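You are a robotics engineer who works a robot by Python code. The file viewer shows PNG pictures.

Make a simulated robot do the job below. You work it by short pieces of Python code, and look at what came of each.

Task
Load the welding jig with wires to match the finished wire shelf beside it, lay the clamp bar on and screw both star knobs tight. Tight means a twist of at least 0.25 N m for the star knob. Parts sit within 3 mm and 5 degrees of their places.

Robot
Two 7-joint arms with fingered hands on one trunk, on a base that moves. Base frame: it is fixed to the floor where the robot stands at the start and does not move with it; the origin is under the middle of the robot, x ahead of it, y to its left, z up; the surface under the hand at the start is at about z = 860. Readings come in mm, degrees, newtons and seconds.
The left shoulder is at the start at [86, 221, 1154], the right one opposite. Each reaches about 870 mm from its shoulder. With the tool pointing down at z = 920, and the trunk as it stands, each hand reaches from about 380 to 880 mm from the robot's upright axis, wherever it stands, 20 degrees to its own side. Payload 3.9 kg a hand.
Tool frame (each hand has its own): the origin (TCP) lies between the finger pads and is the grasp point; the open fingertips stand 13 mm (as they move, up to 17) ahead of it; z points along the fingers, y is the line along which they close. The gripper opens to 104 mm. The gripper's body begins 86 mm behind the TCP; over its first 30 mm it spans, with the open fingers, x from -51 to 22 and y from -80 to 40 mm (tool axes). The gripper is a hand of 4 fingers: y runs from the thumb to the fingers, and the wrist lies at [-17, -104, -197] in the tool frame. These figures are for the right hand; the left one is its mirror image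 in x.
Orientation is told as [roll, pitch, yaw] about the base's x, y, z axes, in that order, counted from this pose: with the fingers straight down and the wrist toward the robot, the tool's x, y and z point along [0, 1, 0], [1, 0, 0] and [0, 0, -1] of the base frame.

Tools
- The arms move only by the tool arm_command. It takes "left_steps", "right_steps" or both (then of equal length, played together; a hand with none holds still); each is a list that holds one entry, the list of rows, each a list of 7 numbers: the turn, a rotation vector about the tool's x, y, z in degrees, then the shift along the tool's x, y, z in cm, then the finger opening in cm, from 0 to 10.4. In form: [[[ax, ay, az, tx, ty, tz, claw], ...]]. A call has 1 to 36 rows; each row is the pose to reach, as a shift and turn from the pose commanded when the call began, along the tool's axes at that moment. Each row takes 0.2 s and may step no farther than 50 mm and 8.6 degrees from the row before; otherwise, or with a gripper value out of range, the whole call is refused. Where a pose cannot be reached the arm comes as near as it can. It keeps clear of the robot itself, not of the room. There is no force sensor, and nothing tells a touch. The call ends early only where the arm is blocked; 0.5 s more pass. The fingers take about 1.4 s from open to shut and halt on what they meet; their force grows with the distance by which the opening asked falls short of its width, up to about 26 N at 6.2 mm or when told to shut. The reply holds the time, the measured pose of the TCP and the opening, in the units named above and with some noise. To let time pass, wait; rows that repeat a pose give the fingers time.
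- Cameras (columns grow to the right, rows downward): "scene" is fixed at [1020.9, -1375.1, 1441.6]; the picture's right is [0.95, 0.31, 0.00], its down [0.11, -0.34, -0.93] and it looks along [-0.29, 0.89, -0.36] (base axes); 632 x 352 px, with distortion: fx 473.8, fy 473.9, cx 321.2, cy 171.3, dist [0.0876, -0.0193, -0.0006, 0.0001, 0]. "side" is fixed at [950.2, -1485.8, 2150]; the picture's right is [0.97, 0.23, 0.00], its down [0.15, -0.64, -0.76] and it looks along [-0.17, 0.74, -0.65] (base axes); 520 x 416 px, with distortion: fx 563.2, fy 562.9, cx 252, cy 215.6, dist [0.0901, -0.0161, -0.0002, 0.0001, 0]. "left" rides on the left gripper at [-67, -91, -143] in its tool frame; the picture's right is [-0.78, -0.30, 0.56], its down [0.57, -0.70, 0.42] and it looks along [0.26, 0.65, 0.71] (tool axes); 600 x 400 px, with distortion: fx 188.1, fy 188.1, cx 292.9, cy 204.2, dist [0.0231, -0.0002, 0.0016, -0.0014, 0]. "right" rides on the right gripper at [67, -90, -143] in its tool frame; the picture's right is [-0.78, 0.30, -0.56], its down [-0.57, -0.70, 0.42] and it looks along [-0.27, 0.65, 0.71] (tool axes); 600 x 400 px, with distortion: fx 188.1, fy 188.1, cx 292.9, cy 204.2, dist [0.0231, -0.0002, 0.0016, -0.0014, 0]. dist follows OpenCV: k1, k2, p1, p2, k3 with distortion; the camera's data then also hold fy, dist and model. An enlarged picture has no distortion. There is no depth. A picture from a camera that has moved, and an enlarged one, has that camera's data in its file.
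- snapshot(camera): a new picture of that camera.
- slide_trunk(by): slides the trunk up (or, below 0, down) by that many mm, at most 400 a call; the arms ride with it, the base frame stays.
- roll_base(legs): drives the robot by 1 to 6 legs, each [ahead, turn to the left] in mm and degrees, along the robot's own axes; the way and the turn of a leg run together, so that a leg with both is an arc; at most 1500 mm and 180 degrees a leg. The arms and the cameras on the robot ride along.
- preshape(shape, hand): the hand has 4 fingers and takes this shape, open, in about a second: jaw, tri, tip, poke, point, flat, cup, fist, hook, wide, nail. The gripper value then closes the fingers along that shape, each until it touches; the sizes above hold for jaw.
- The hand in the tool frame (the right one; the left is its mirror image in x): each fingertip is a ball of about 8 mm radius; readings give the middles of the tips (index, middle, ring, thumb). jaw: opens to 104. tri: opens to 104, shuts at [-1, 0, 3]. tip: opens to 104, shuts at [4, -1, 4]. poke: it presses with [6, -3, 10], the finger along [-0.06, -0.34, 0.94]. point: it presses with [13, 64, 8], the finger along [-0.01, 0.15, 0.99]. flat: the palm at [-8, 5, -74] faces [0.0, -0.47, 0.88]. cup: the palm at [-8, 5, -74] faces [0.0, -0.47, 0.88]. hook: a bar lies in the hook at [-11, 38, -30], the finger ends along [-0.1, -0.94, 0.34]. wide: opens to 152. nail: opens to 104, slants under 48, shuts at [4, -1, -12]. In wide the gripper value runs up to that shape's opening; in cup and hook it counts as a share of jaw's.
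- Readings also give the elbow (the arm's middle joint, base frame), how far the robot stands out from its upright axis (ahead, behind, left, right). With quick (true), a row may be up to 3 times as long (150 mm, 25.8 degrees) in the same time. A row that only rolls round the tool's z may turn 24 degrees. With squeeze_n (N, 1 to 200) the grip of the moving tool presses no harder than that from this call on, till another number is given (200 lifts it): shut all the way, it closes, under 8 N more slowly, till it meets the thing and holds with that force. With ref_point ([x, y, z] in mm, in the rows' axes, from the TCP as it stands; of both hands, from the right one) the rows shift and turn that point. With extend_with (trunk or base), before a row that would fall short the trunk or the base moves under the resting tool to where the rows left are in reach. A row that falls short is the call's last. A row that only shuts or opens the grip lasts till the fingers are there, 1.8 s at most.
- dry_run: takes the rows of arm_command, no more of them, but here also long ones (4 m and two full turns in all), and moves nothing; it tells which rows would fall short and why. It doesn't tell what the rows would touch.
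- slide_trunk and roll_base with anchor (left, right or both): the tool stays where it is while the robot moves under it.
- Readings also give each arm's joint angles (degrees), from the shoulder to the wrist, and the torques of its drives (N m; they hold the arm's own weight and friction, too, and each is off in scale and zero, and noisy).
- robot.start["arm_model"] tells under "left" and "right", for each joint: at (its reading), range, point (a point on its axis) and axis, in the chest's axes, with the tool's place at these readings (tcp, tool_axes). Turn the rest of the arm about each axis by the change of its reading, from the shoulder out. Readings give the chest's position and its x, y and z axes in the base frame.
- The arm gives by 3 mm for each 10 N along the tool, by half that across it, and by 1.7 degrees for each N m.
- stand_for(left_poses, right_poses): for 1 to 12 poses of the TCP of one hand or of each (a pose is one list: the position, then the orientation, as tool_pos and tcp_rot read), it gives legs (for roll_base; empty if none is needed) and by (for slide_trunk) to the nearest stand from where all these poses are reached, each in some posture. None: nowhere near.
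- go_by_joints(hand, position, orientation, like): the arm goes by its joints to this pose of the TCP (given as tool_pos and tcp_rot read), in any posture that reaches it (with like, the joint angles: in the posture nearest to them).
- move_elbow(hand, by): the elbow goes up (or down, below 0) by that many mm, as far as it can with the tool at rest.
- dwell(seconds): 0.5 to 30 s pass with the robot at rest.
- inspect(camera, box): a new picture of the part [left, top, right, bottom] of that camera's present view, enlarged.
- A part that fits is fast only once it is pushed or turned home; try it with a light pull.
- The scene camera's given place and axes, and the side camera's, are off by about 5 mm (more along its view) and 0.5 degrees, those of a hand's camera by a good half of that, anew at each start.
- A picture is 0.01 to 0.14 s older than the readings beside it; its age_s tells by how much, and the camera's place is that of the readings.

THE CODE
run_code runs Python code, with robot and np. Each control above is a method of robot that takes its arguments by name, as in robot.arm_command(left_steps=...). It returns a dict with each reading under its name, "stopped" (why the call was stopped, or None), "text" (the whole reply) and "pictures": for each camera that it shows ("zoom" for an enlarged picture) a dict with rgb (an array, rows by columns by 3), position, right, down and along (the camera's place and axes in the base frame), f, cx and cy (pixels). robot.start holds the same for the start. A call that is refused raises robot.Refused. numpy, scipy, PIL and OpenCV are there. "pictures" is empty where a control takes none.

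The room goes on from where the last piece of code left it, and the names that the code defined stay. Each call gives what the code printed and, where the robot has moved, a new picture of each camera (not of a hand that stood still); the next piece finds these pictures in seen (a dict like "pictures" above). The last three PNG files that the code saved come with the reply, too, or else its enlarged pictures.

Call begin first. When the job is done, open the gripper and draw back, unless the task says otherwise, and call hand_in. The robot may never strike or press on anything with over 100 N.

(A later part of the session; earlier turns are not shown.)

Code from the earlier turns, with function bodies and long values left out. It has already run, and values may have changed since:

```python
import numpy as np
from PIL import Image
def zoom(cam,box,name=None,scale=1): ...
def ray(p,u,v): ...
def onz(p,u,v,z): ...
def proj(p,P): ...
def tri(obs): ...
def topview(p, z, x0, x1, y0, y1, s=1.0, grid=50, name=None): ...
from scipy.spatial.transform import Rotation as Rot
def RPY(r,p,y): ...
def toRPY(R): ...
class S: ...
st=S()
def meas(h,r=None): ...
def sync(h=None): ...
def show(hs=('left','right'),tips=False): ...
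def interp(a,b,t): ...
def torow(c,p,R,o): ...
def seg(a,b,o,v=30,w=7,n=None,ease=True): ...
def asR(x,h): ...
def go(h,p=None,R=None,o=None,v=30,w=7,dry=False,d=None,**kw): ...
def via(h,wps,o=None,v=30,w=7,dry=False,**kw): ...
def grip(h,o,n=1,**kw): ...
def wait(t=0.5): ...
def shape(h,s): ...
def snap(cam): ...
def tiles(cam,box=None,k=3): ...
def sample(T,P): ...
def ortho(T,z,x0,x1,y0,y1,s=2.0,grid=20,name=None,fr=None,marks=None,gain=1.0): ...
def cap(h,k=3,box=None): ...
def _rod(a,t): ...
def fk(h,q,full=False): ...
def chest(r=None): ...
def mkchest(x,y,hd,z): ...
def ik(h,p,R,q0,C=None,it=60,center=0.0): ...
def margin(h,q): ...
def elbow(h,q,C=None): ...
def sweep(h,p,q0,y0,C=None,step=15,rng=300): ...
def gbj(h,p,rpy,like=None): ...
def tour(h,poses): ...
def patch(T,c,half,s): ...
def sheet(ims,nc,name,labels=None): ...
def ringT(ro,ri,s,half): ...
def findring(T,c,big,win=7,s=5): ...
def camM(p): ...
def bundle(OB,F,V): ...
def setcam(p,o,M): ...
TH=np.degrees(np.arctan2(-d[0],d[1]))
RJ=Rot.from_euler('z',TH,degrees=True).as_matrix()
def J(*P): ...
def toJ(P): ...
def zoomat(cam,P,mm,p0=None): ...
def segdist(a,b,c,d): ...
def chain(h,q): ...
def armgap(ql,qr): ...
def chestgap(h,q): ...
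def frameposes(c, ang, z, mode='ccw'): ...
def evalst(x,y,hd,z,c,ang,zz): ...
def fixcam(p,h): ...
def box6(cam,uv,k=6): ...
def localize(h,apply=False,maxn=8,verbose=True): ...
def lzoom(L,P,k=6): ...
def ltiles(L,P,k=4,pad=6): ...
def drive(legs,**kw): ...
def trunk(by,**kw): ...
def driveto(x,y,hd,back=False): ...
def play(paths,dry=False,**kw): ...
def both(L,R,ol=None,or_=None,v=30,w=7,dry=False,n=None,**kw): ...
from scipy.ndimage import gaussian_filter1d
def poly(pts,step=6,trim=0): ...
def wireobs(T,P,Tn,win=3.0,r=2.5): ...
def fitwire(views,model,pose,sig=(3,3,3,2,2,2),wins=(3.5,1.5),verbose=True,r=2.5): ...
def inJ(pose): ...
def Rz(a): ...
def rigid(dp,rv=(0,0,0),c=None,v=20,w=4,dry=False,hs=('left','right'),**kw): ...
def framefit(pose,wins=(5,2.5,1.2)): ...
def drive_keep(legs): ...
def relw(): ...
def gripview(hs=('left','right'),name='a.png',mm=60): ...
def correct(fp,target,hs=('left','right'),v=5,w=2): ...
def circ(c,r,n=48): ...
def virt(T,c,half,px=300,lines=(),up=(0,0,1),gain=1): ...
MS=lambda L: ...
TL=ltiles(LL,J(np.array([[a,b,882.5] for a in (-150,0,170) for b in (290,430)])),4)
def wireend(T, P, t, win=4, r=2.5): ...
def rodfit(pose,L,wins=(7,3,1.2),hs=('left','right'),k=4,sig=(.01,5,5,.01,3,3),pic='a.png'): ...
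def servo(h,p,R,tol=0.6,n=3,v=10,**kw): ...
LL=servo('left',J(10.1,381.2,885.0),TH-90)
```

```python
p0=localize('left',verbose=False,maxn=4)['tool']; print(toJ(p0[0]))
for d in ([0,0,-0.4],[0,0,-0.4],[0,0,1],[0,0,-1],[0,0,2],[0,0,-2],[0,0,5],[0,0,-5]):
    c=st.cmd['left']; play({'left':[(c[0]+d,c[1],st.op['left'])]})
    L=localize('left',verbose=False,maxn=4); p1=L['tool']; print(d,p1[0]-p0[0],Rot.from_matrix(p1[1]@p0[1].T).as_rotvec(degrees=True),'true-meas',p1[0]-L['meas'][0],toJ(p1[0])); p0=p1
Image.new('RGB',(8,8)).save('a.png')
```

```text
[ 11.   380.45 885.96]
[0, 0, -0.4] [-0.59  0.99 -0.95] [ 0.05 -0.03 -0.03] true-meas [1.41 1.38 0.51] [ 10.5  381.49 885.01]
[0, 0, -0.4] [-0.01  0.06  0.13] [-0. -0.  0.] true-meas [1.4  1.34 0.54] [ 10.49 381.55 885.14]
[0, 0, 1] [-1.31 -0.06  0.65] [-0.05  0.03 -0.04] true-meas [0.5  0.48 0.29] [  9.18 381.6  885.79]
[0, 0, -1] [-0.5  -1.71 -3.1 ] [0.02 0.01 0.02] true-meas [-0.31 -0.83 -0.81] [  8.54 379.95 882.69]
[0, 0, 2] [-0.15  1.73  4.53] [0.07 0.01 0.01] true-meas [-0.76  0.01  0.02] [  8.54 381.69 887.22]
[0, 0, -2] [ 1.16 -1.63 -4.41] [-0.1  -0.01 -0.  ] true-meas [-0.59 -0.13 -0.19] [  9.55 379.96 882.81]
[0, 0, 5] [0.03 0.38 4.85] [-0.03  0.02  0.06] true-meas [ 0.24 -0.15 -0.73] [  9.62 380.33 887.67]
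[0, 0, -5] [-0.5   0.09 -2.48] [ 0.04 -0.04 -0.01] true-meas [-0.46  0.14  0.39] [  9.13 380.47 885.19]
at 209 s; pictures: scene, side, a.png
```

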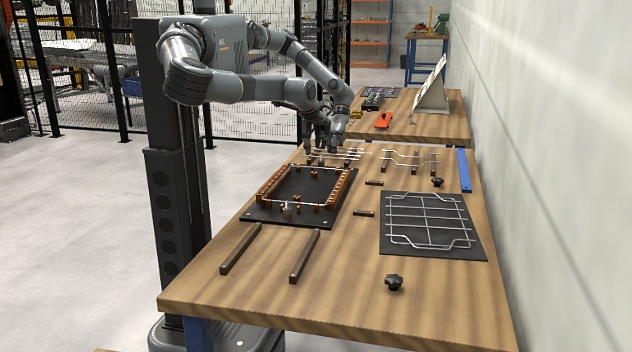

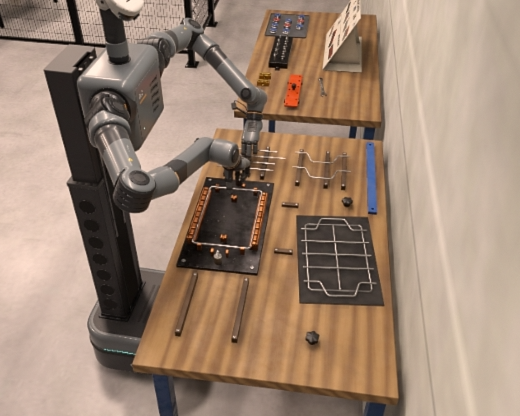

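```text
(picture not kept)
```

```python
def tslide(by):
    st.last=robot.slide_trunk(by=float(by))
    if st.last['stopped']: print('STOPPED',st.last['stopped'])
    for h in st.cmd: st.cmd[h]=(st.cmd[h][0]+[0,0,by],st.cmd[h][1])
grip('left',9); grip('left',0,squeeze_n=5); show(['left'],tips=True)
p0=localize('left',verbose=False,maxn=4)['tool']
for by in (3,5,12):
    tslide(by); L=localize('left',verbose=False,maxn=4); p1=L['tool']; print(by,p1[0]-p0[0],Rot.from_matrix(p1[1]@p0[1].T).as_rotvec(degrees=True),st.last['left_gripper_width']); p0=p1
show(['left'],tips=True)
wp,Ls,Ts,es=rodfit((J(10.1,381,902.6),Rz(TH)),293.2,wins=(5,2,1.2))
```

```text
left pos [521.6 306.4 884.6] rot [ -0.1   0.4 -85.5] w 0.0 err [-0.54 -0.66  0.4 ] [ 0.39  0.13 -0.55] q [ 10  84 -39 117 108 -49 -73]
   tips [[-6.9, 9.4, 3.7], [10.8, 8.8, 4.6], [29.9, -7.0, -57.5], [0.3, -7.2, 3.7]] tq [8.61, 6.28, 7.99, 1.19, -0.09, 0.19, 0.04]
3 [ 1.5  -1.17  2.45] [ 0.01 -0.    0.01] 0.0
5 [0.86 0.47 5.08] [-0.01  0.    0.06] 0.0
12 [-2.06  1.68 11.73] [ 0.06 -0.03 -0.08] 0.8
left pos [521.3 307.4 904.5] rot [ -0.1   0.4 -85.4] w 0.8 err [-0.84  0.34  0.3 ] [ 0.39  0.13 -0.45] q [ 11  84 -40 117 109 -49 -73]
   tips [[-7.4, 8.0, 3.8], [10.8, 8.8, 4.6], [29.6, -4.4, -63.5], [0.3, -7.2, 3.7]] tq [8.47, 7.02, 7.98, 1.28, -0.14, 0.18, 0.01]
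left loc ['w3', 'w1', 'w4', 'j4'] res 0.4 true-meas [ 0.29  0.17 -0.58  0.02 -0.01  0.04] true-cmd [-0.36  0.61 -0.38] [ 0.41  0.13 -0.41]
right loc ['j4', 'w4', 'w2', 'w3'] res 0.5 true-meas [ 0.67  0.21  0.28  0.09 -0.03 -0.04] true-cmd [-3.1   0.85 -0.52] [-0.09  0.1   0.  ]
fit n [47, 37] inl 73 med 0.08 dx [-0.1   1.26  2.38  0.   -0.05 -0.06]
ends {('left', 1): (-4.0, 0.06), ('left', -1): (-0.5, 3.99), ('right', 1): (3.9, 0.04), ('right', -1): (0.2, 0.53)}
rod [ 10.1  382.26 904.98] dir [1.0, -0.001, 0.0009] in tool [ 0.3  -0.43 -1.16] [1.0, -0.006, -0.002]
at 216 s; pictures: scene, right, left, side, a.png
```

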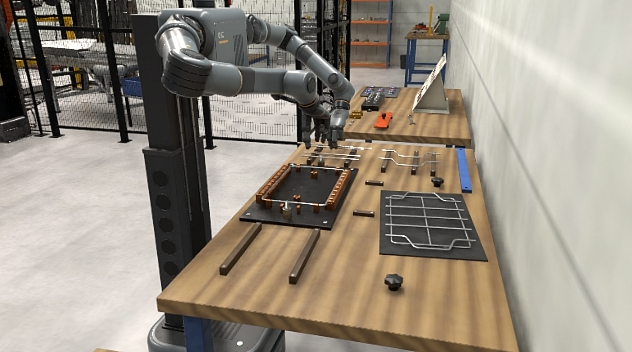

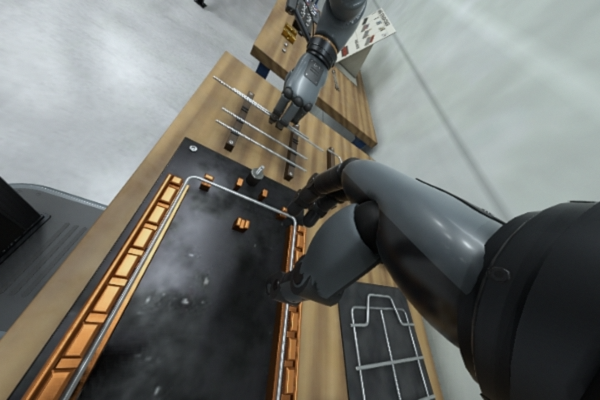

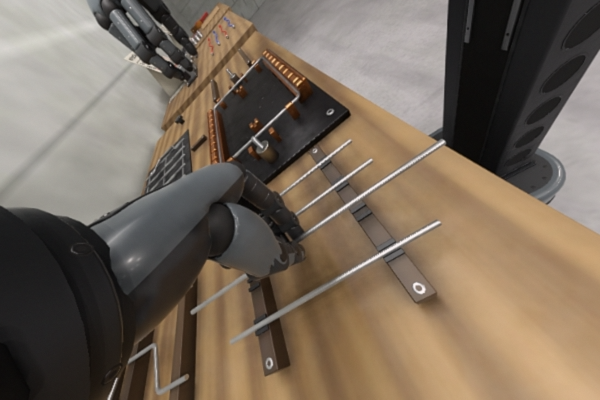

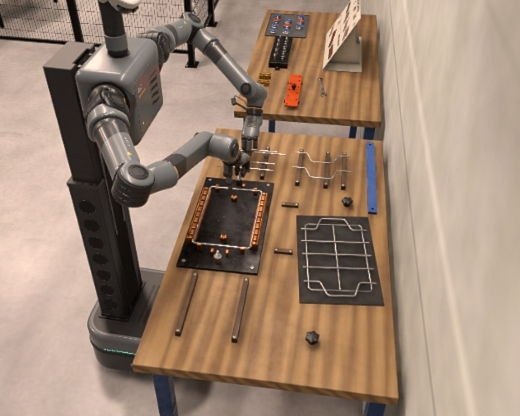

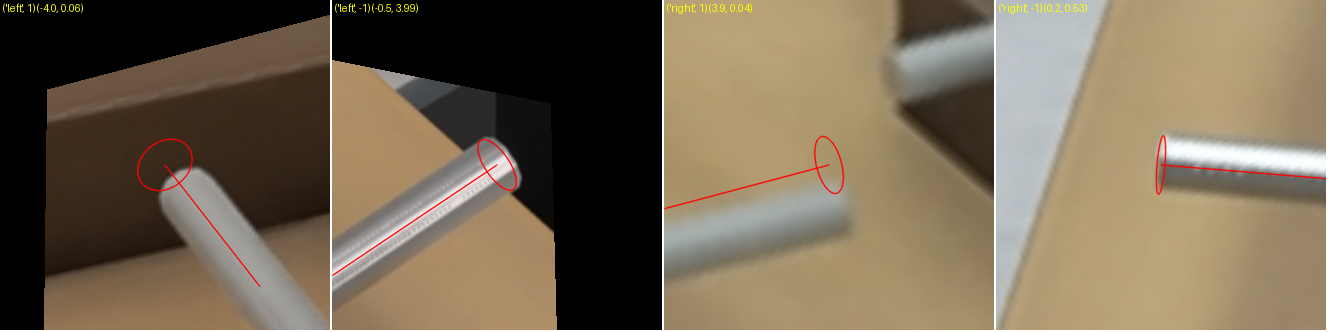

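```python
wp,Ls,Ts,es=rodfit(wp,293.2,wins=(8,3,1.2)); show(['left'],tips=True)
gripview(['left'],'b.png')
Image.fromarray(zoomat('scene',wp[0],200)['rgb']).save('c.png')
```

```text
left loc ['w3', 'w1', 'w4', 'j4'] res 0.4 true-meas [ 0.24  0.16 -0.52  0.02 -0.    0.05] true-cmd [-0.4   0.6  -0.32] [ 0.41  0.13 -0.41]
right loc ['j4', 'w4', 'w2', 'w3'] res 0.5 true-meas [ 0.66  0.23  0.28  0.09 -0.03 -0.04] true-cmd [-3.2   0.87 -0.52] [-0.09  0.1   0.  ]
fit n [47, 37] inl 78 med 0.08 dx [-0.03  0.53  0.87 -0.06  0.66 -0.42]
ends {('left', 1): (-3.8, 2.27), ('left', -1): (0.9, 4.0), ('right', 1): (-0.5, 0.1), ('right', -1): (0.2, 0.2)}
rod [ 10.11 382.79 905.86] dir [0.9999, -0.0083, -0.0107] in tool [ 0.35 -0.98 -1.97] [1.0, 0.001, 0.009]
left pos [521.5 307.4 904.4] rot [ -0.1   0.4 -85.4] w 0.8 err [-0.64  0.34  0.2 ] [ 0.39  0.13 -0.45] q [ 11  84 -40 117 109 -49 -73]
   tips [[-7.4, 8.0, 3.8], [10.8, 8.8, 4.6], [29.6, -4.4, -63.5], [0.3, -7.2, 3.7]] tq [8.18, 6.74, 7.92, 1.21, -0.1, 0.16, 0.0]
at 217 s; pictures: scene, side, a.png, b.png, c.png
```

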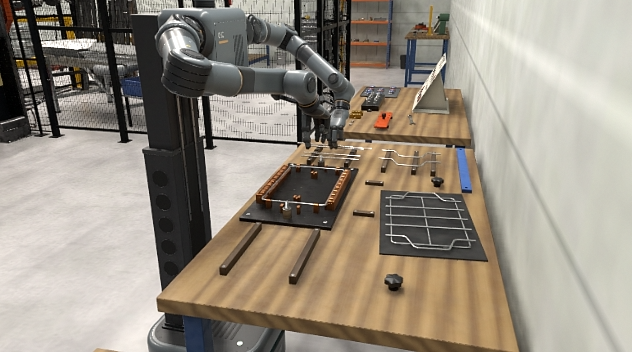

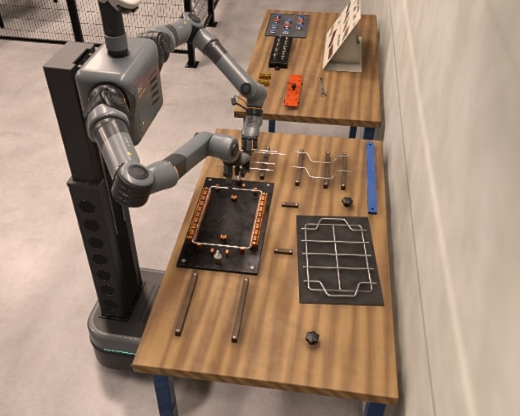

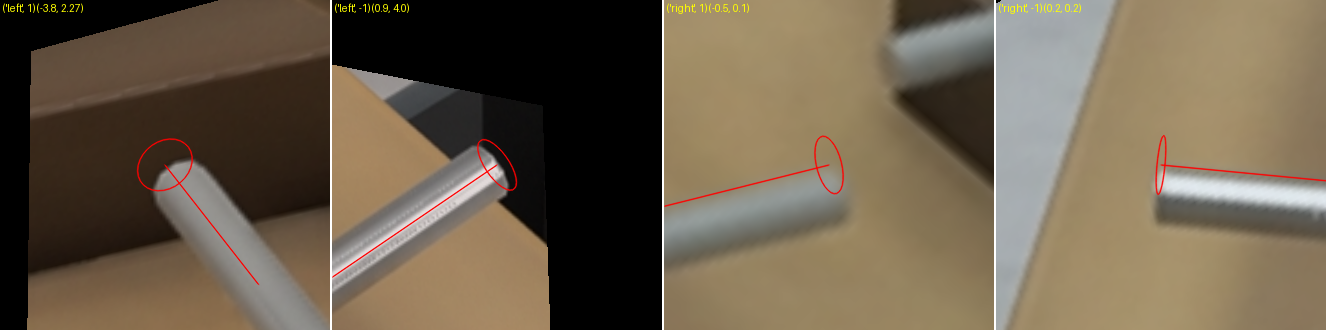

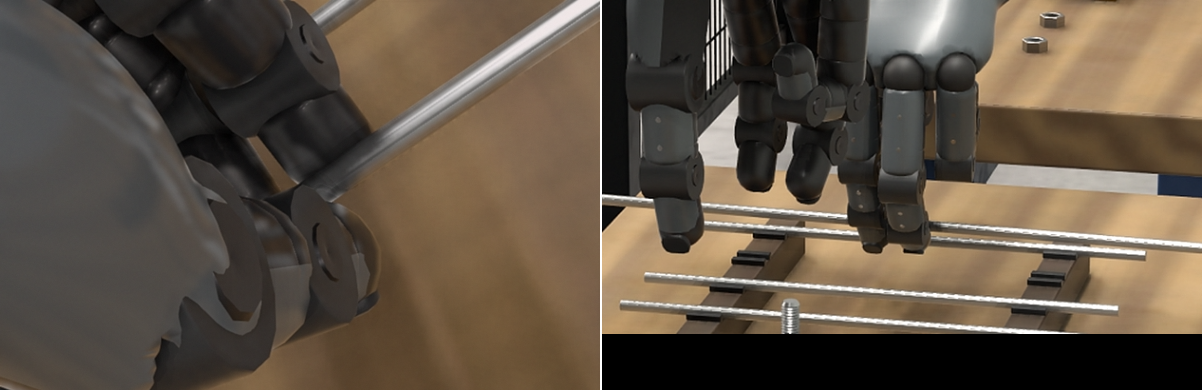

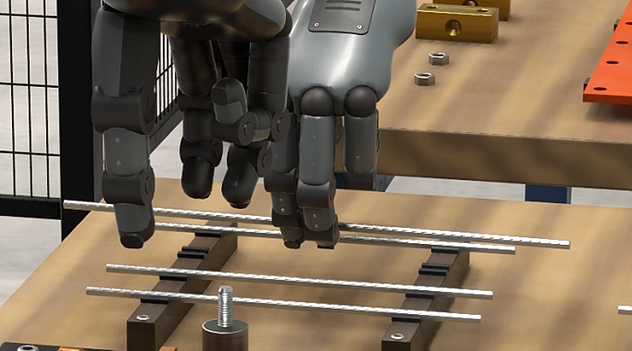

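```python
def wireobs(T,P,Tn,win=3.0,r=2.5):
    o=T[0]['position']; s=np.arange(-win-r-1.5,win+r+1.501,0.1); d=P-o; n=np.cross(Tn,d); n/=np.linalg.norm(n,axis=1)[:,None]
    tt=np.linspace(-2,2,5)
    Q=P[:,None,None]+s[None,:,None,None]*n[:,None,None]+tt[None,None,:,None]*Tn[:,None,None]
    c=sample(T,Q.reshape(-1,3)).reshape(len(P),len(s),5,3); ok=(c.sum(3)>0).all((1,2)); c=c.mean(2)
    g=np.linalg.norm(gaussian_filter1d(np.log(c+25),2.0,axis=1,order=1),axis=2)*10
    w=np.log(c[...,2]+25); dw=gaussian_filter1d(w,2.0,axis=1,order=1)*10   # blue channel: the wire is brighter than wood, copper and plate
    from scipy.ndimage import uniform_filter1d, minimum_filter1d
    sat=uniform_filter1d((c[...,0]-c[...,2])/(c[...,0]+10),40,axis=1)
    k=int(round(r/0.1)); out=[]
    for i in range(len(P)):
        if not ok[i]: continue
        a=np.maximum(dw[i,:-2*k],0)+0.25*g[i,:-2*k]; b=np.maximum(-dw[i,2*k:],0)+0.25*g[i,2*k:]
        sc=(np.sqrt(a*b)*np.clip(1.5-4*sat[i,k:-k],0.05,1))[15:-15]; j=np.argmax(sc)
        if sc[j]>0.12 and 0<j<len(sc)-1: out.append((i,P[i]+n[i]*s[j+15+k],n[i],sc[j]))
    return out
def ltiles(L,P,k=4,pad=12):
    uv=proj(L['p0'],P); b=(uv[:,0].min()-pad,uv[:,1].min()-pad,uv[:,0].max()+pad,uv[:,1].max()+pad)
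    return [setcam(p,L['o'],L['M']) for p in tiles(L['h'],b,k)]
go('right',J(80,-210,1000),TH+115)
go('left',J(10,381,965),v=15)
go('left',J(0,0.6,965),TH,v=22,w=5)
go('left',J(0,0.6,910),v=12); show(tips=True)
wp,Ls,Ts,es=rodfit((J(0,0.6,911),Rz(TH+90)),293.2,wins=(6,2,1.2))
```

```text
left pos [544.1 -74.5 908.9] rot [ 0.3 -0.1  4.7] w 1.1 err [-1.52 -1.55 -1.1 ] [ 0.31 -0.07 -0.35] q [ 15   9 -71 103 -20 -91  76]
   tips [[-7.4, 8.0, 3.8], [10.8, 8.8, 4.6], [29.6, -4.4, -63.5], [1.0, -7.9, 2.8]] tq [7.27, -4.66, 3.38, 4.98, -1.35, 0.35, 0.0]
right pos [ 641.4 -277.3 1000.1] rot [ -0.2   0.1 120. ] w 58.4 err [-2.46 -1.62  0.1 ] [ 0.01 -0.22 -0.05] q [ 50  76 -59  96 123 -79 -96]
   tips [[9.6, 36.7, 4.4], [-11.0, 36.4, 4.3], [-29.9, -6.7, -53.8], [-0.3, -39.0, 3.1]] tq [14.29, 9.08, 9.32, 0.62, 0.0, -0.13, 0.02]
left loc ['j2', 's4', 'f1', 's3'] res 0.7 true-meas [ 1.09 -0.06  0.15  0.01 -0.06  0.05] true-cmd [ 0.07 -1.61 -1.05] [ 0.31 -0.03 -0.3 ]
right loc ['f1', 'f3', 'j2', 'j3'] res 0.5 true-meas [-0.01  0.63  0.62  0.02  0.08 -0.05] true-cmd [-2.47 -0.89  0.72] [ 0.03 -0.15 -0.1 ]
fit n [46, 49] inl 88 med 0.0 dx [-2.47 -0.19 -3.67 -2.   -0.12 -1.9 ]
ends {('left', 1): (1.7, 1.86), ('left', -1): (1.1, 3.07), ('right', 1): (3.9, 0.05), ('right', -1): (4.0, 0.41)}
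rod [ -2.48   0.55 907.33] dir [0.0331, 0.9988, -0.0349] in tool [ 1.55 -2.41  1.63] [0.999, 0.028, 0.04]
at 228 s; pictures: scene, right, left, side, a.png
```

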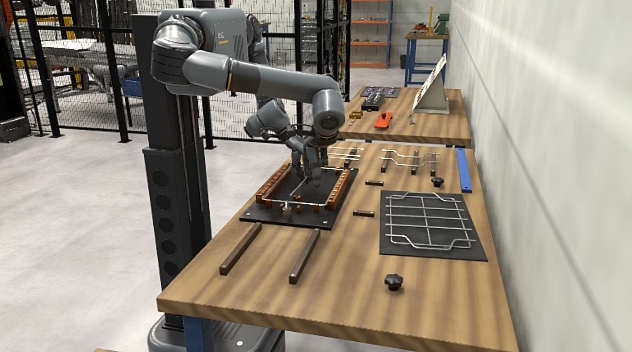

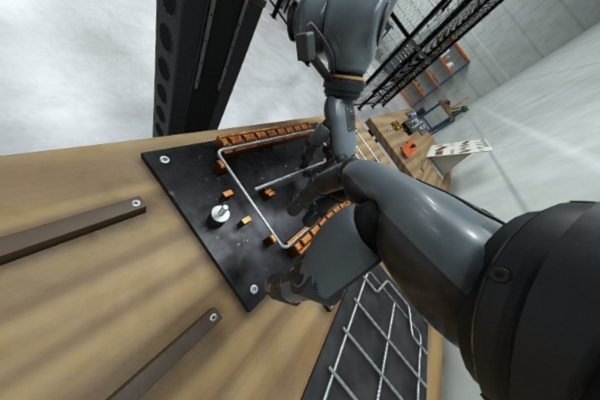

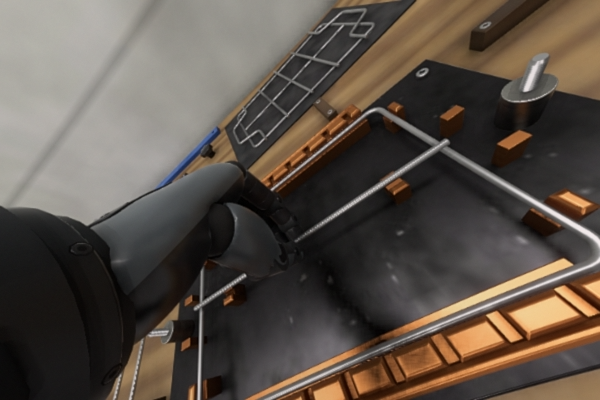

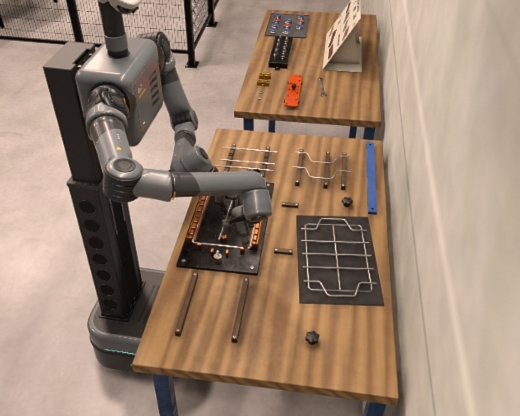

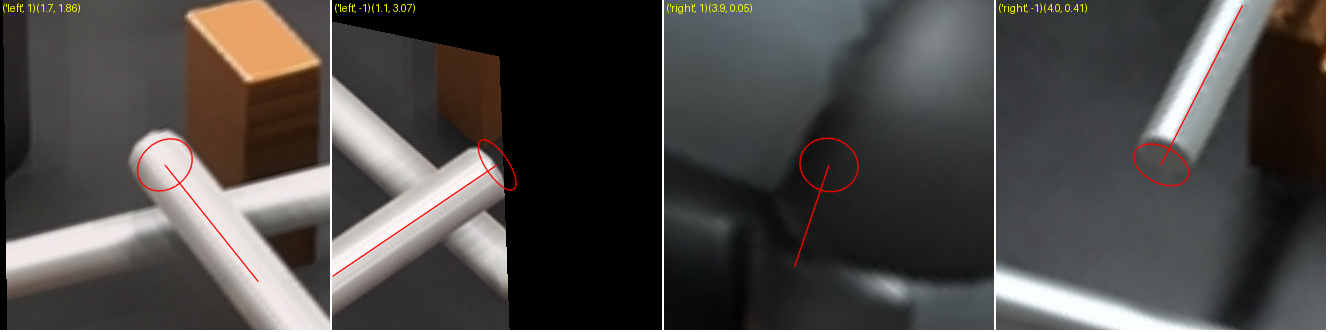

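```python
def blend(h,L,g=0.35):
    st.cmd[h]=interp(st.cmd[h],L['tool'],g)
def rodfit(pose,L,wins=(6,2,1.2),hs=('left','right'),k=4,pic='a.png',ends=None,Ls=None):
    Ls=Ls or [localize(h,maxn=6,verbose=(h==hs[0])) for h in hs]; M=MS(L); Pw=M[0]@pose[1].T+pose[0]
    Ts=[ltiles(l,Pw,k,pad=14) for l in Ls]
    wp=fitwire(Ts,M,pose,sig=(5,5,5,3,3,3),wins=wins)
    t=wp[1][:,0]; c=wp[0]+t*((pose[0]-wp[0])@t); es={}; TE={}
    for l in Ls:
        for sg in (1,-1):
            E=c+sg*t*L/2; uv=proj(l['p0'],E)[0]
            if not(3<uv[0]<597 and 3<uv[1]<397): continue
            TE[l['h'],sg]=[lzoom(l,E)]; s,g=wireend(TE[l['h'],sg],E,sg*t); es[l['h'],sg]=(sg*s,g)
    use=[k_ for k_ in (ends or [(hs[0],1),(hs[0],-1)]) if k_ in es and es[k_][1]>0.3]
    sh=np.mean([es[k_][0] for k_ in use]) if use else 0; c=c+t*sh; ims=[]
    for (h,sg),T in TE.items():
        E=c+sg*t*L/2; a=np.linspace(0,2*np.pi,30); ring=E+2.5*(np.outer(np.cos(a),wp[1][:,1])+np.outer(np.sin(a),wp[1][:,2]))
        ims.append(virt(T,E,14,330,[ring,np.array([E,E-sg*t*20])])['rgb'])
    sheet(ims,4,pic,[str(k_)+str(v_) for k_,v_ in es.items()]); print('ends',es,'shift',sh)
    wp=(c,wp[1]); tl=Ls[0]['tool']
    print('rod',toJ(c),'ends',toJ(c+t*L/2),toJ(c-t*L/2),'in tool',tl[1].T@(c-tl[0]),(tl[1].T@t).round(3).tolist(),'w',st.last[hs[0]+'_gripper_width'])
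    return wp,Ls,Ts,es
def minrot(a,b):
    v=np.cross(a,b); s=np.linalg.norm(v); return np.eye(3) if s<1e-9 else Rot.from_rotvec(v/s*np.arctan2(s,a@b)).as_matrix()
def toolfor(L,wp,tg,rod=True):
    E=minrot(wp[1][:,0],tg[1][:,0]) if rod else tg[1]@wp[1].T
    return tg[0]+E@(L['tool'][0]-wp[0]),E@L['tool'][1]
wp,Ls,Ts,es=rodfit(wp,293.2,wins=(2,1.2))
blend('left',Ls[0],0.5)
tg=(J(0,0.65,902),Rz(TH+90)); go('left',*toolfor(Ls[0],wp,tg),v=5,w=2)
wp,Ls,Ts,es=rodfit(tg,293.2,wins=(4,1.2))
```

```text
left loc ['j2', 's4', 'f1', 's3'] res 0.7 true-meas [ 1.16 -0.07  0.18  0.   -0.06  0.06] true-cmd [ 0.14 -1.62 -1.02] [ 0.3  -0.04 -0.3 ]
fit n [46, 48] inl 92 med 0.04 dx [-0.02 -0.    0.01  0.04  0.03  1.05]
ends {('left', 1): (1.5, 2.16), ('left', -1): (0.8, 3.43), ('right', 1): (1.3, 0.16), ('right', -1): (4.0, 1.05)} shift 1.15
rod [ -2.48   1.7  907.3 ] ends [ -0.31 148.2  902.29] [  -4.65 -144.79  912.32] in tool [ 2.71 -2.49  1.69] [0.999, 0.01, 0.039] w 1.8
left loc ['j2', 's4', 's3'] res 0.4 true-meas [ 0.92 -0.28  0.62 -0.12 -0.12  0.04] true-cmd [-1.74  0.44 -1.07] [-0.29  0.04 -0.06]
fit n [46, 46] inl 84 med 0.03 dx [-0.47 -0.04 -0.69 -0.11 -0.01  0.02]
ends {('left', 1): (-0.5, 2.08), ('left', -1): (-0.9, 3.05), ('right', 1): (-2.4, 0.04), ('right', -1): (2.7, 1.55)} shift -0.7
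rod [ -0.47  -0.05 901.31] ends [ -0.53 146.55 901.03] [  -0.41 -146.65  901.58] in tool [ 1.42 -1.28  1.26] [0.999, 0.008, 0.036] w 1.8
at 231 s; pictures: scene, left, side, a.png
```

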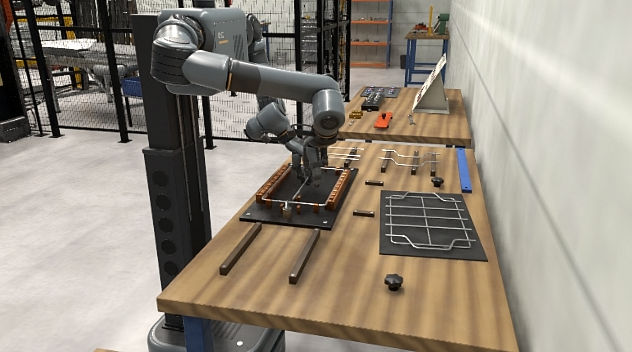

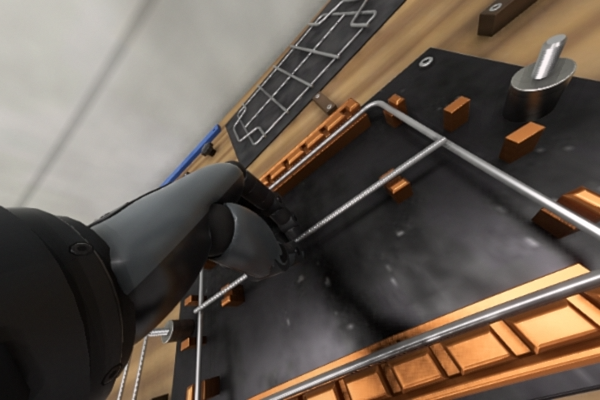

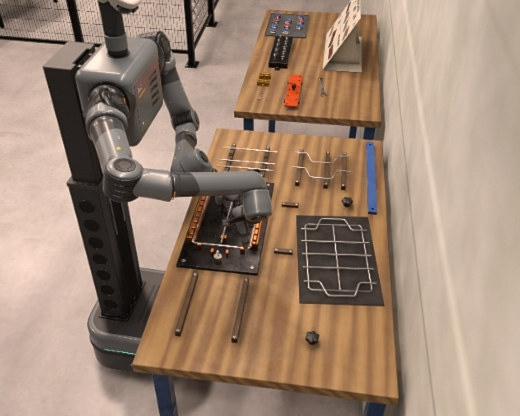

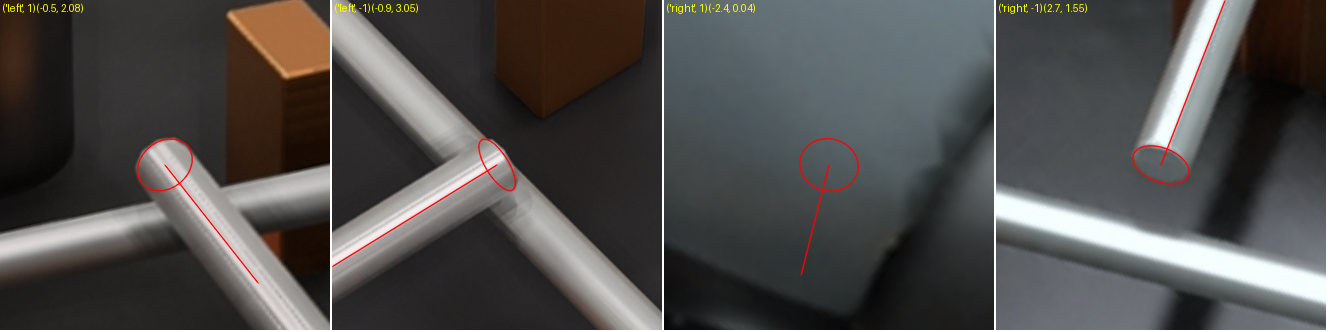

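```python
blend('left',Ls[0],0.4)
tg=(J(0,0.65,893.3),Rz(TH+90)); go('left',*toolfor(Ls[0],wp,tg),v=2.5,w=2)
wp,Ls,Ts,es=rodfit(tg,293.2,wins=(3,1.2)); show(['left'],tips=True)
```

```text
left loc ['j2', 's4', 's3'] res 0.3 true-meas [ 0.18 -0.12  0.02 -0.03  0.02  0.02] true-cmd [-0.35 -1.28 -1.89] [-0.02  0.12  0.1 ]
fit n [46, 46] inl 87 med 0.03 dx [-0.26 -0.02  0.08 -0.22 -0.02 -0.05]
ends {('left', 1): (0.3, 0.67), ('left', -1): (0.1, 1.72), ('right', 1): (3.6, 0.02), ('right', -1): (3.0, 2.28)} shift 0.2
rod [ -0.26   0.85 893.38] ends [ -0.14 147.45 892.81] [  -0.38 -145.75  893.95] in tool [ 2.94 -1.07 -0.65] [0.999, 0.011, 0.04] w 0.1
left pos [546.5 -75.3 892.6] rot [2.1 0.1 5.5] w 0.1 err [-0.53 -1.06 -1.91] [ 0.01  0.11 -0.02] q [ 16   8 -72  99 -19 -91  78]
   tips [[-7.4, 8.0, 3.8], [10.8, 8.8, 4.6], [29.6, -4.4, -63.5], [0.4, -7.8, 3.2]] tq [6.95, -4.29, 2.73, 5.22, -1.25, 0.11, -0.01]
at 233 s; pictures: scene, left, side, a.png
```

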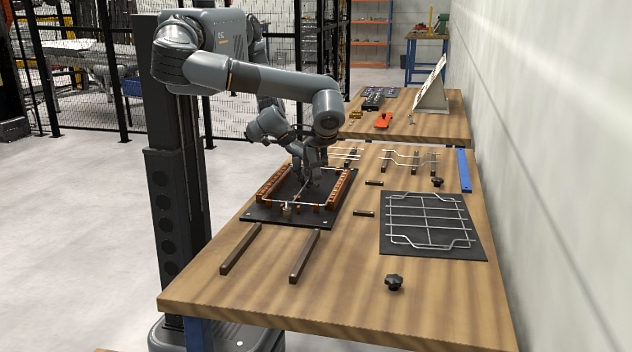

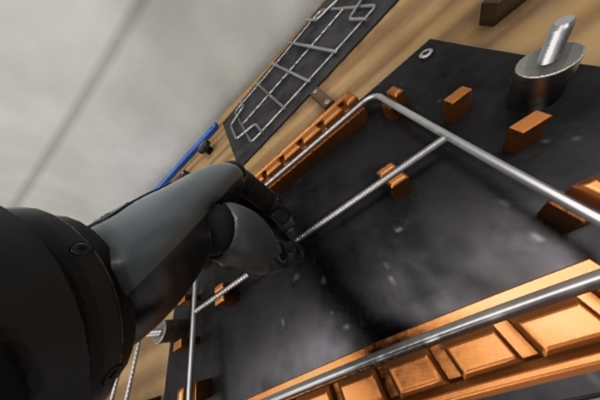

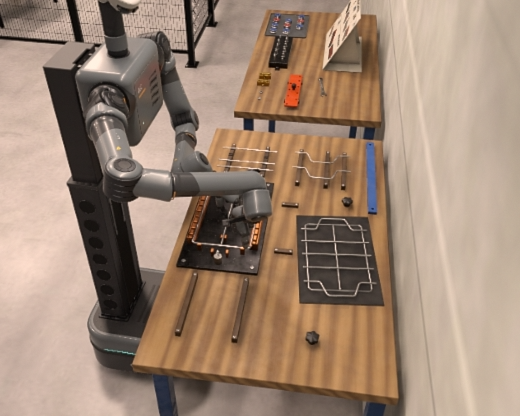

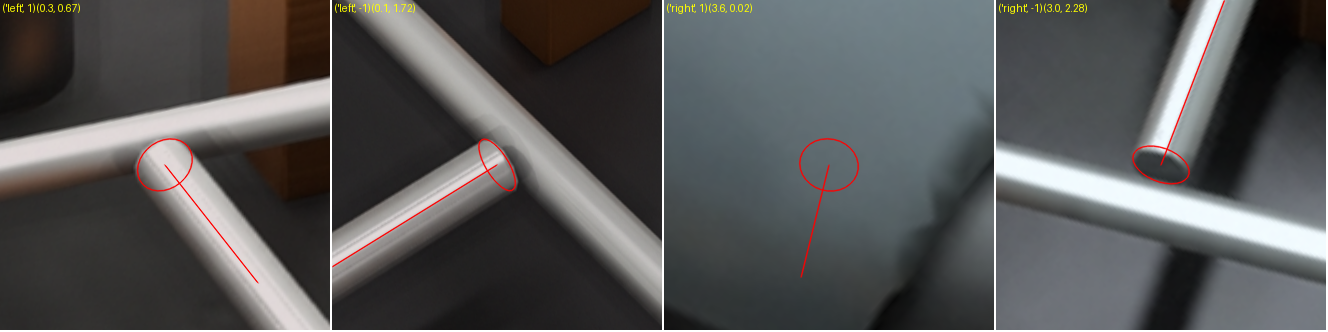

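```python
def release(h,os=(5,9,13,17)):
    play({h:[(*st.cmd[h],o) for o in os]}); wait(0.5)
release('left'); go('left',d=[0,0,50],v=10)
wp,Ls,Ts,es=rodfit((J(0,0.65,892.6),Rz(TH+90)),293.2,wins=(2,1.2)); show(['left'])
```

```text
left loc ['j2', 'f1', 's4', 's3', 'j1', 'w2'] res 0.8 true-meas [ 0.82 -0.86  0.07 -0.07 -0.02 -0.01] true-cmd [-0.21 -1.52 -2.84] [-0.06  0.09 -0.03]
fit n [49, 57] inl 96 med 0.09 dx [-0.23 -0.02 -0.11  0.15  0.01  0.05]
ends {('left', 1): (-0.5, 1.18), ('left', -1): (-0.1, 2.5), ('right', 1): (3.4, 1.09), ('right', -1): (3.3, 2.41)} shift -0.3
rod [ -0.23   0.35 892.49] ends [ -0.35 146.95 892.87] [  -0.1  -146.25  892.12] in tool [ 0.92 -1.08 49.24] [0.999, 0.007, 0.033] w 13.2
left pos [546.  -75.  941.6] rot [2.1 0.1 5.5] w 13.2 err [-1.03 -0.76 -2.91] [ 0.01  0.11 -0.02] q [ 17   6 -69 105 -19 -98  73]
at 239 s; pictures: scene, left, side, a.png
```

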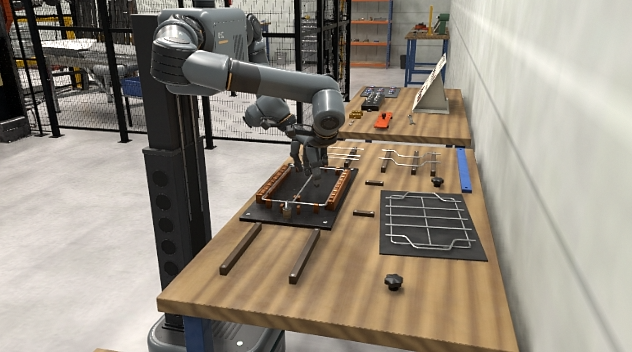

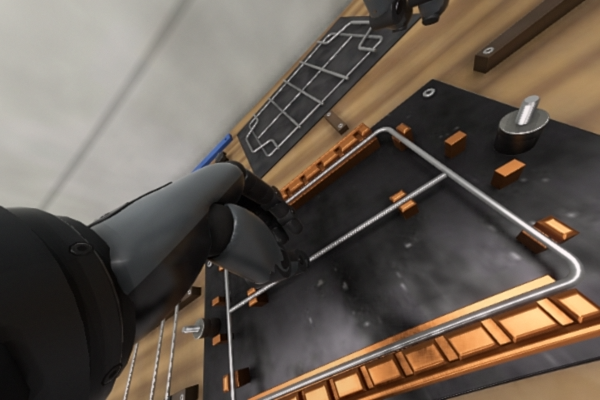

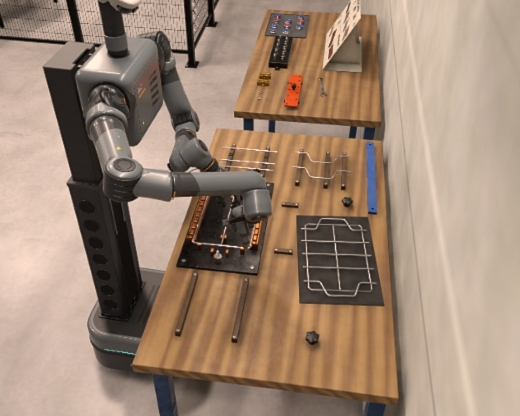

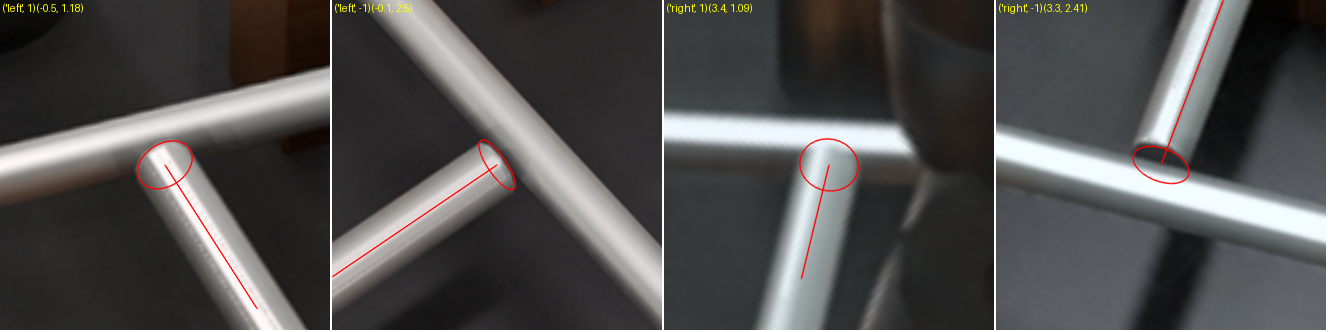

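```python
def land(h,p,R,tol=(1.5,1.2,0.7),rt=0.8,n=8,v=8,up=(0,0,2.),quiet=False):
    p=np.array(p,float); R=asR(R,h); go(h,p,R,v=v)
    for i in range(n):
        L=localize(h,verbose=False,maxn=5); e=(L['tool'][0]-p)@RJ; er=Rot.from_matrix(L['tool'][1]@R.T).as_rotvec(degrees=True)
        if not quiet: print(' land',h,L['n'],e,er)
        if (np.abs(e)<tol).all() and np.abs(er).max()<rt: blend(h,L,0.2); return L
        if i==n-1: break
        blend(h,L,0.4 if i<2 else 0.25); play({h:[(p+up,R,st.op[h]),(p,R,st.op[h])]})
    print(' land: not within tolerance'); return L
def pickcross(b):
    go('left',J(30.5,b,965),TH-90,o=20,v=28); go('left',J(30.5,b,905),v=15)
    blend('left',localize('left',maxn=5),0.6)
    L=land('left',J(30.5,b,885.2),TH-90)
    grip('left',9); grip('left',0,squeeze_n=7); print('w',st.last['left_gripper_width'],st.last['left_fingertips'])
    go('left',d=[0,0,12],v=4)
    return L
go('left',d=[0,0,25]); 
go('right',J(10,-40,1000),TH+90)
print(go('left',J(30.5,297,965),TH-90,dry=True)['text'])
L=pickcross(297)
wp,Ls,Ts,es=rodfit((J(10,297,895.5),Rz(TH)),220,wins=(5,2,1.2)); show(['left'],tips=True)
Image.fromarray(zoomat('scene',wp[0],150)['rgb']).save('c.png')
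```

```text
!!! STOP/SHORT None
clock: 241.2
left_tool_pos: [544.0, -61.5, 963.7]
left_tcp_rot: [-1.8, -0.5, 8.5]
left_gripper_width: 14.1
left_shape: tri
left_fingertips: [[-8.2, 16.0, 3.6], [10.5, 15.8, 4.3], [29.2, -6.3, -54.0], [-0.2, -16.2, 2.8]]
left_joint angles: [15.8, 8.5, -68.0, 111.2, -19.3, -98.8, 75.4]
left_joint torques: [15.22, -15.19, -3.88, 7.95, 0.37, 10.82, -1.37]
left_elbow: [299.3, 238.9, 1048.0]
right_tool_pos: [566.3, -127.7, 999.4]
right_tcp_rot: [0.0, -1.8, 92.2]
right_gripper_width: 49.1
right_shape: tri
right_fingertips: [[9.6, 36.7, 4.4], [-11.3, 18.4, 3.0], [-29.9, -6.7, -53.8], [-0.3, -39.0, 3.1
Traceback (most recent call last):
  File "code45", line 19, in <module>
    go('right',J(10,-40,1000),TH+90)
    ~~^^^^^^^^^^^^^^^^^^^^^^^^^^^^^^
  File "code5", line 53, in go
    return play({h:seg(c,(p,asR(R,h)),st.op[h] if o is None else o,v,w)},dry=dry,**kw)
  File "code21", line 4, in play
    r=_play(paths,dry,**kw)
  File "code5", line 37, in play
    raise RuntimeError('move short')
RuntimeError: move short
at 241 s; pictures: scene, right, left, side
```

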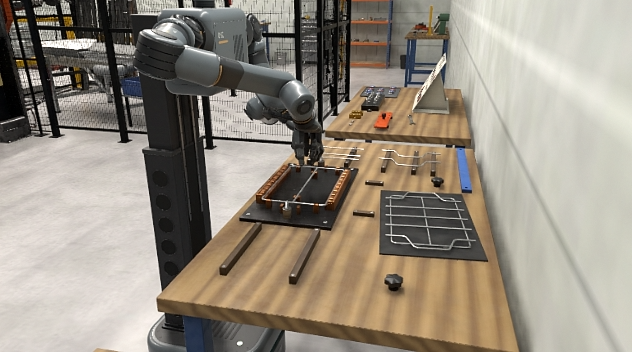

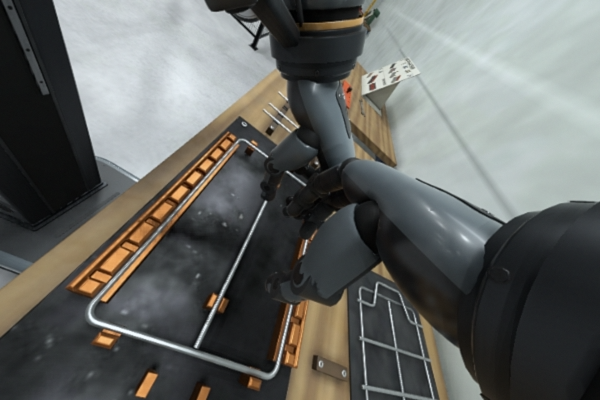

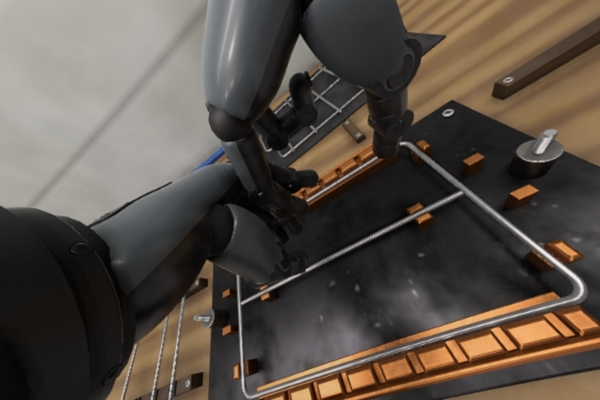

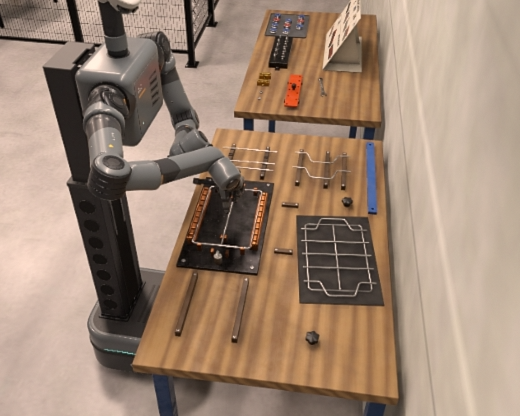

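```python
print(st.last['text'][600:])
sync('right'); c=st.cmd['right']; d=RJ@np.array([0.3,-1,0])
r=robot.arm_command(right_steps=[[torow(c,c[0]+d*s,c[1],60) for s in (25,50,80,110,130)]]); st.last=r; print(r['text'][:200]); wait(0.5); sync(); show(tips=True)
```

```text
]]
right_joint angles: [47.0, 83.0, -65.1, 130.3, 103.7, -42.9, -45.3]
right_joint torques: [11.39, -15.68, 8.16, 20.61, 4.45, 3.46, -0.15]
right_elbow: [362.8, -480.0, 1321.1]
right joints allow a turn about the tool's z of: [50.0, -160.0]
trunk travel left (down, up): [-777.0, 163.0]
robot x, y, heading: [144.0, -0.8, 2.7]
stands out: [479.0, 235.0, 302.0, 559.0]
chest position: [145.3, -0.4, 1324.2]
chest axes: [[0.9991, 0.0423, -0.0001], [-0.0423, 0.9991, 0.0001], [0.0001, -0.0001, 1.0]]
clock: 243.4
left_tool_pos: [546.3, -61.3, 965.3]
left_tcp_rot: [-1.7, -0.8, 8.7]
left_gripper_width: 11.6
left_shape: tri
left_fingertips: [[-8.2, 16.0, 3.6], [11.1, 15.3, 3.8], [29.2, -6.3, -54.0], 
left pos [546.4 -61.3 965.2] rot [-1.7 -0.7  8.8] w 11.6 err [0. 0. 0.] [0. 0. 0.] q [ 16   9 -68 111 -20 -99  75]
   tips [[-8.2, 16.0, 3.6], [11.1, 15.3, 3.8], [29.2, -6.3, -54.0], [-0.1, -16.2, 2.9]] tq [7.06, -3.96, 2.97, 4.97, -1.34, 0.28, -0.01]
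right pos [ 614.7 -255.3  998.7] rot [ 0.  -1.8 92. ] w 59.8 err [0. 0. 0.] [0. 0. 0.] q [ 41  88 -57 112 125 -55 -73]
   tips [[9.6, 36.7, 4.4], [-11.0, 38.8, 3.9], [-29.9, -6.7, -53.8], [-0.3, -39.0, 3.1]] tq [11.7, 9.19, 9.19, 0.63, -0.07, 0.16, 0.04]
at 244 s; pictures: scene, right, side
```

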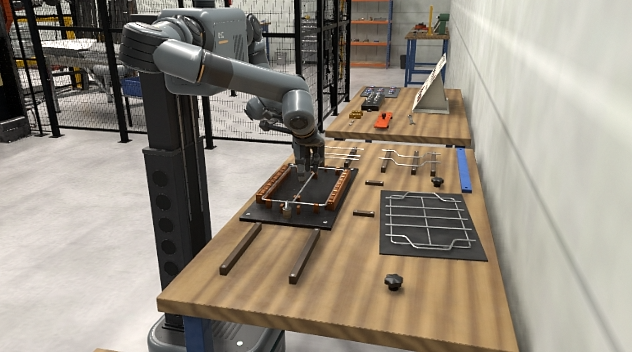

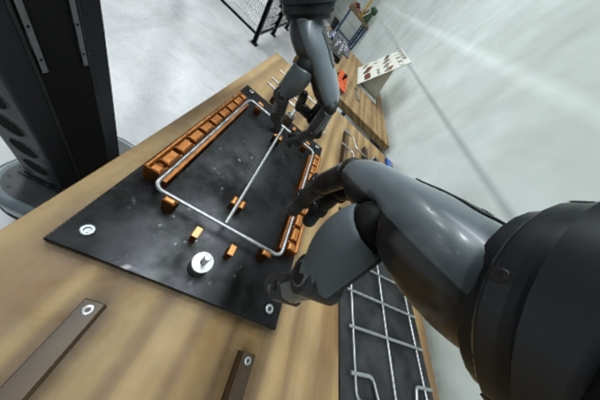

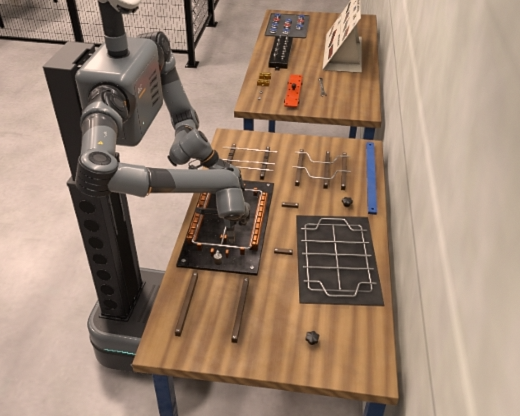

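```python
def spheres(h,p,R,o):
    sg=1 if h=='right' else -1; y=min(o,104)/2
    S_=np.array([[-8,y+8,0,28],[0,-y-8,0,14],[-12,y+20,-50,42],[0,-y*.6-25,-50,24],[-15,-15,-100,55],[-17,-70,-150,45],[-17,-104,-197,62],[67,-90,-143,30]],float); S_[:,0]*=sg
    return p+S_[:,:3]@R.T,S_[:,3]
def handgap(a,b):
    A,ra=spheres('left',*a);B,rb=spheres('right',*b)
    return np.min(np.linalg.norm(A[:,None]-B[None],axis=2)-ra[:,None]-rb[None])
_play2=play
def play(paths,dry=False,mingap=30,**kw):
    n=len(next(iter(paths.values()))); cur={h:(*st.cmd[h],st.op[h]) for h in st.cmd}; g0=handgap(cur['left'],cur['right'])
    g=min(handgap(*[paths[h][i] if h in paths else cur[h] for h in ('left','right')]) for i in range(n))
    if g<min(mingap,g0-1):
        if dry: print('hand gap',g)
        else: raise RuntimeError('hands too close: %.0f mm'%g)
    return _play2(paths,dry,**kw)
st.op['right']=60.
print(handgap((*st.cmd['left'],17),(*st.cmd['right'],60)))
go('left',J(0,100,985),TH-20,o=20); show(['left'])
print(go('left',J(30.5,297,965),TH-90,dry=True)['text'])
L=pickcross(297); show(['left'],tips=True)
go('right',J(10,-60,1000),TH+85)
wp,Ls,Ts,es=rodfit((J(10,297,895.5),Rz(TH)),220,wins=(5,2,1.2)); show(['left'],tips=True)
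Image.fromarray(zoomat('scene',wp[0],150)['rgb']).save('c.png')
```

```text
90.79050776858088
left pos [535.   27.4 986.9] rot [ -0.1  -0.1 -15. ] w 16.0 err [-1.86  1.34  1.9 ] [-0.12 -0.07 -0.06] q [ 12  32 -60 134  -4 -86  53]
every row is in reach
left fingertips at the last pose, as now bent (base frame): [[543.0, 209.0, 961.0], [562.0, 209.0, 961.0], [578.0, 236.0, 1019.0], [548.0, 245.0, 962.0]]
left loc ['w4', 'j4'] res 0.3 true-meas [-0.27 -1.46  0.51 -0.06  0.07  0.07] true-cmd [-1.15  0.06  0.31] [-0.24 -0.15 -0.09]
 land left 2 [ 0.49  1.48 -1.81] [ 0.14 -0.06 -0.18]
 land left 2 [ 1.29 -0.13  1.28] [ 0.1   0.01 -0.07]
 land left 2 [-1.18  1.79  0.04] [ 0.14 -0.05 -0.12]
 land left 2 [ 1.01 -1.28  0.44] [ 0.09  0.02 -0.09]
 land left 2 [-0.54  1.19 -0.19] [ 0.12 -0.03 -0.14]
w 2.3 [[-7.9, 8.9, 3.8], [11.2, 8.4, 4.1], [30.4, -6.6, -56.2], [-0.3, -8.2, 3.4]]
left pos [548.9 226.9 899. ] rot [  0.1   0.1 -85.1] w 3.4 err [-0.85  1.69  1.84] [ 0.08 -0.08 -0.13] q [ 17  72 -45 118  92 -50 -56]
   tips [[-7.9, 9.1, 2.7], [11.4, 7.8, 4.0], [30.1, -4.9, -63.7], [-0.5, -7.9, 1.9]] tq [9.81, 5.34, 7.83, 2.24, -0.18, 0.32, 0.02]
left loc ['w4', 'j4'] res 0.4 true-meas [-0.26 -0.77  0.2  -0.01  0.02  0.05] true-cmd [-1.21  1.02  1.74] [ 0.06  0.03 -0.07]
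fit n [31, 29] inl 54 med 0.09 dx [-0.04  0.34  1.29 -0.04  0.41  2.38]
ends {('left', 1): (1.8, 0.74), ('left', -1): (1.0, 1.03), ('right', 1): (0.9, 0.16), ('right', -1): (1.0, 0.22)} shift 1.4
rod [ 11.39 297.4  896.77] ends [121.3  301.97 895.98] [-98.51 292.83 897.57] in tool [-17.88   0.99   2.13] [0.999, -0.043, 0.007] w 3.4
left pos [548.8 226.9 898.7] rot [  0.    0.1 -85.1] w 3.4 err [-0.95  1.69  1.54] [ 0.08  0.02 -0.13] q [ 17  72 -46 118  92 -49 -56]
   tips [[-7.9, 9.1, 2.7], [11.4, 7.8, 4.0], [29.9, -4.4, -64.5], [-0.5, -7.9, 1.9]] tq [9.41, 5.14, 7.85, 2.28, -0.23, 0.41, 0.04]
at 262 s; pictures: scene, right, left, side, a.png, c.png
```

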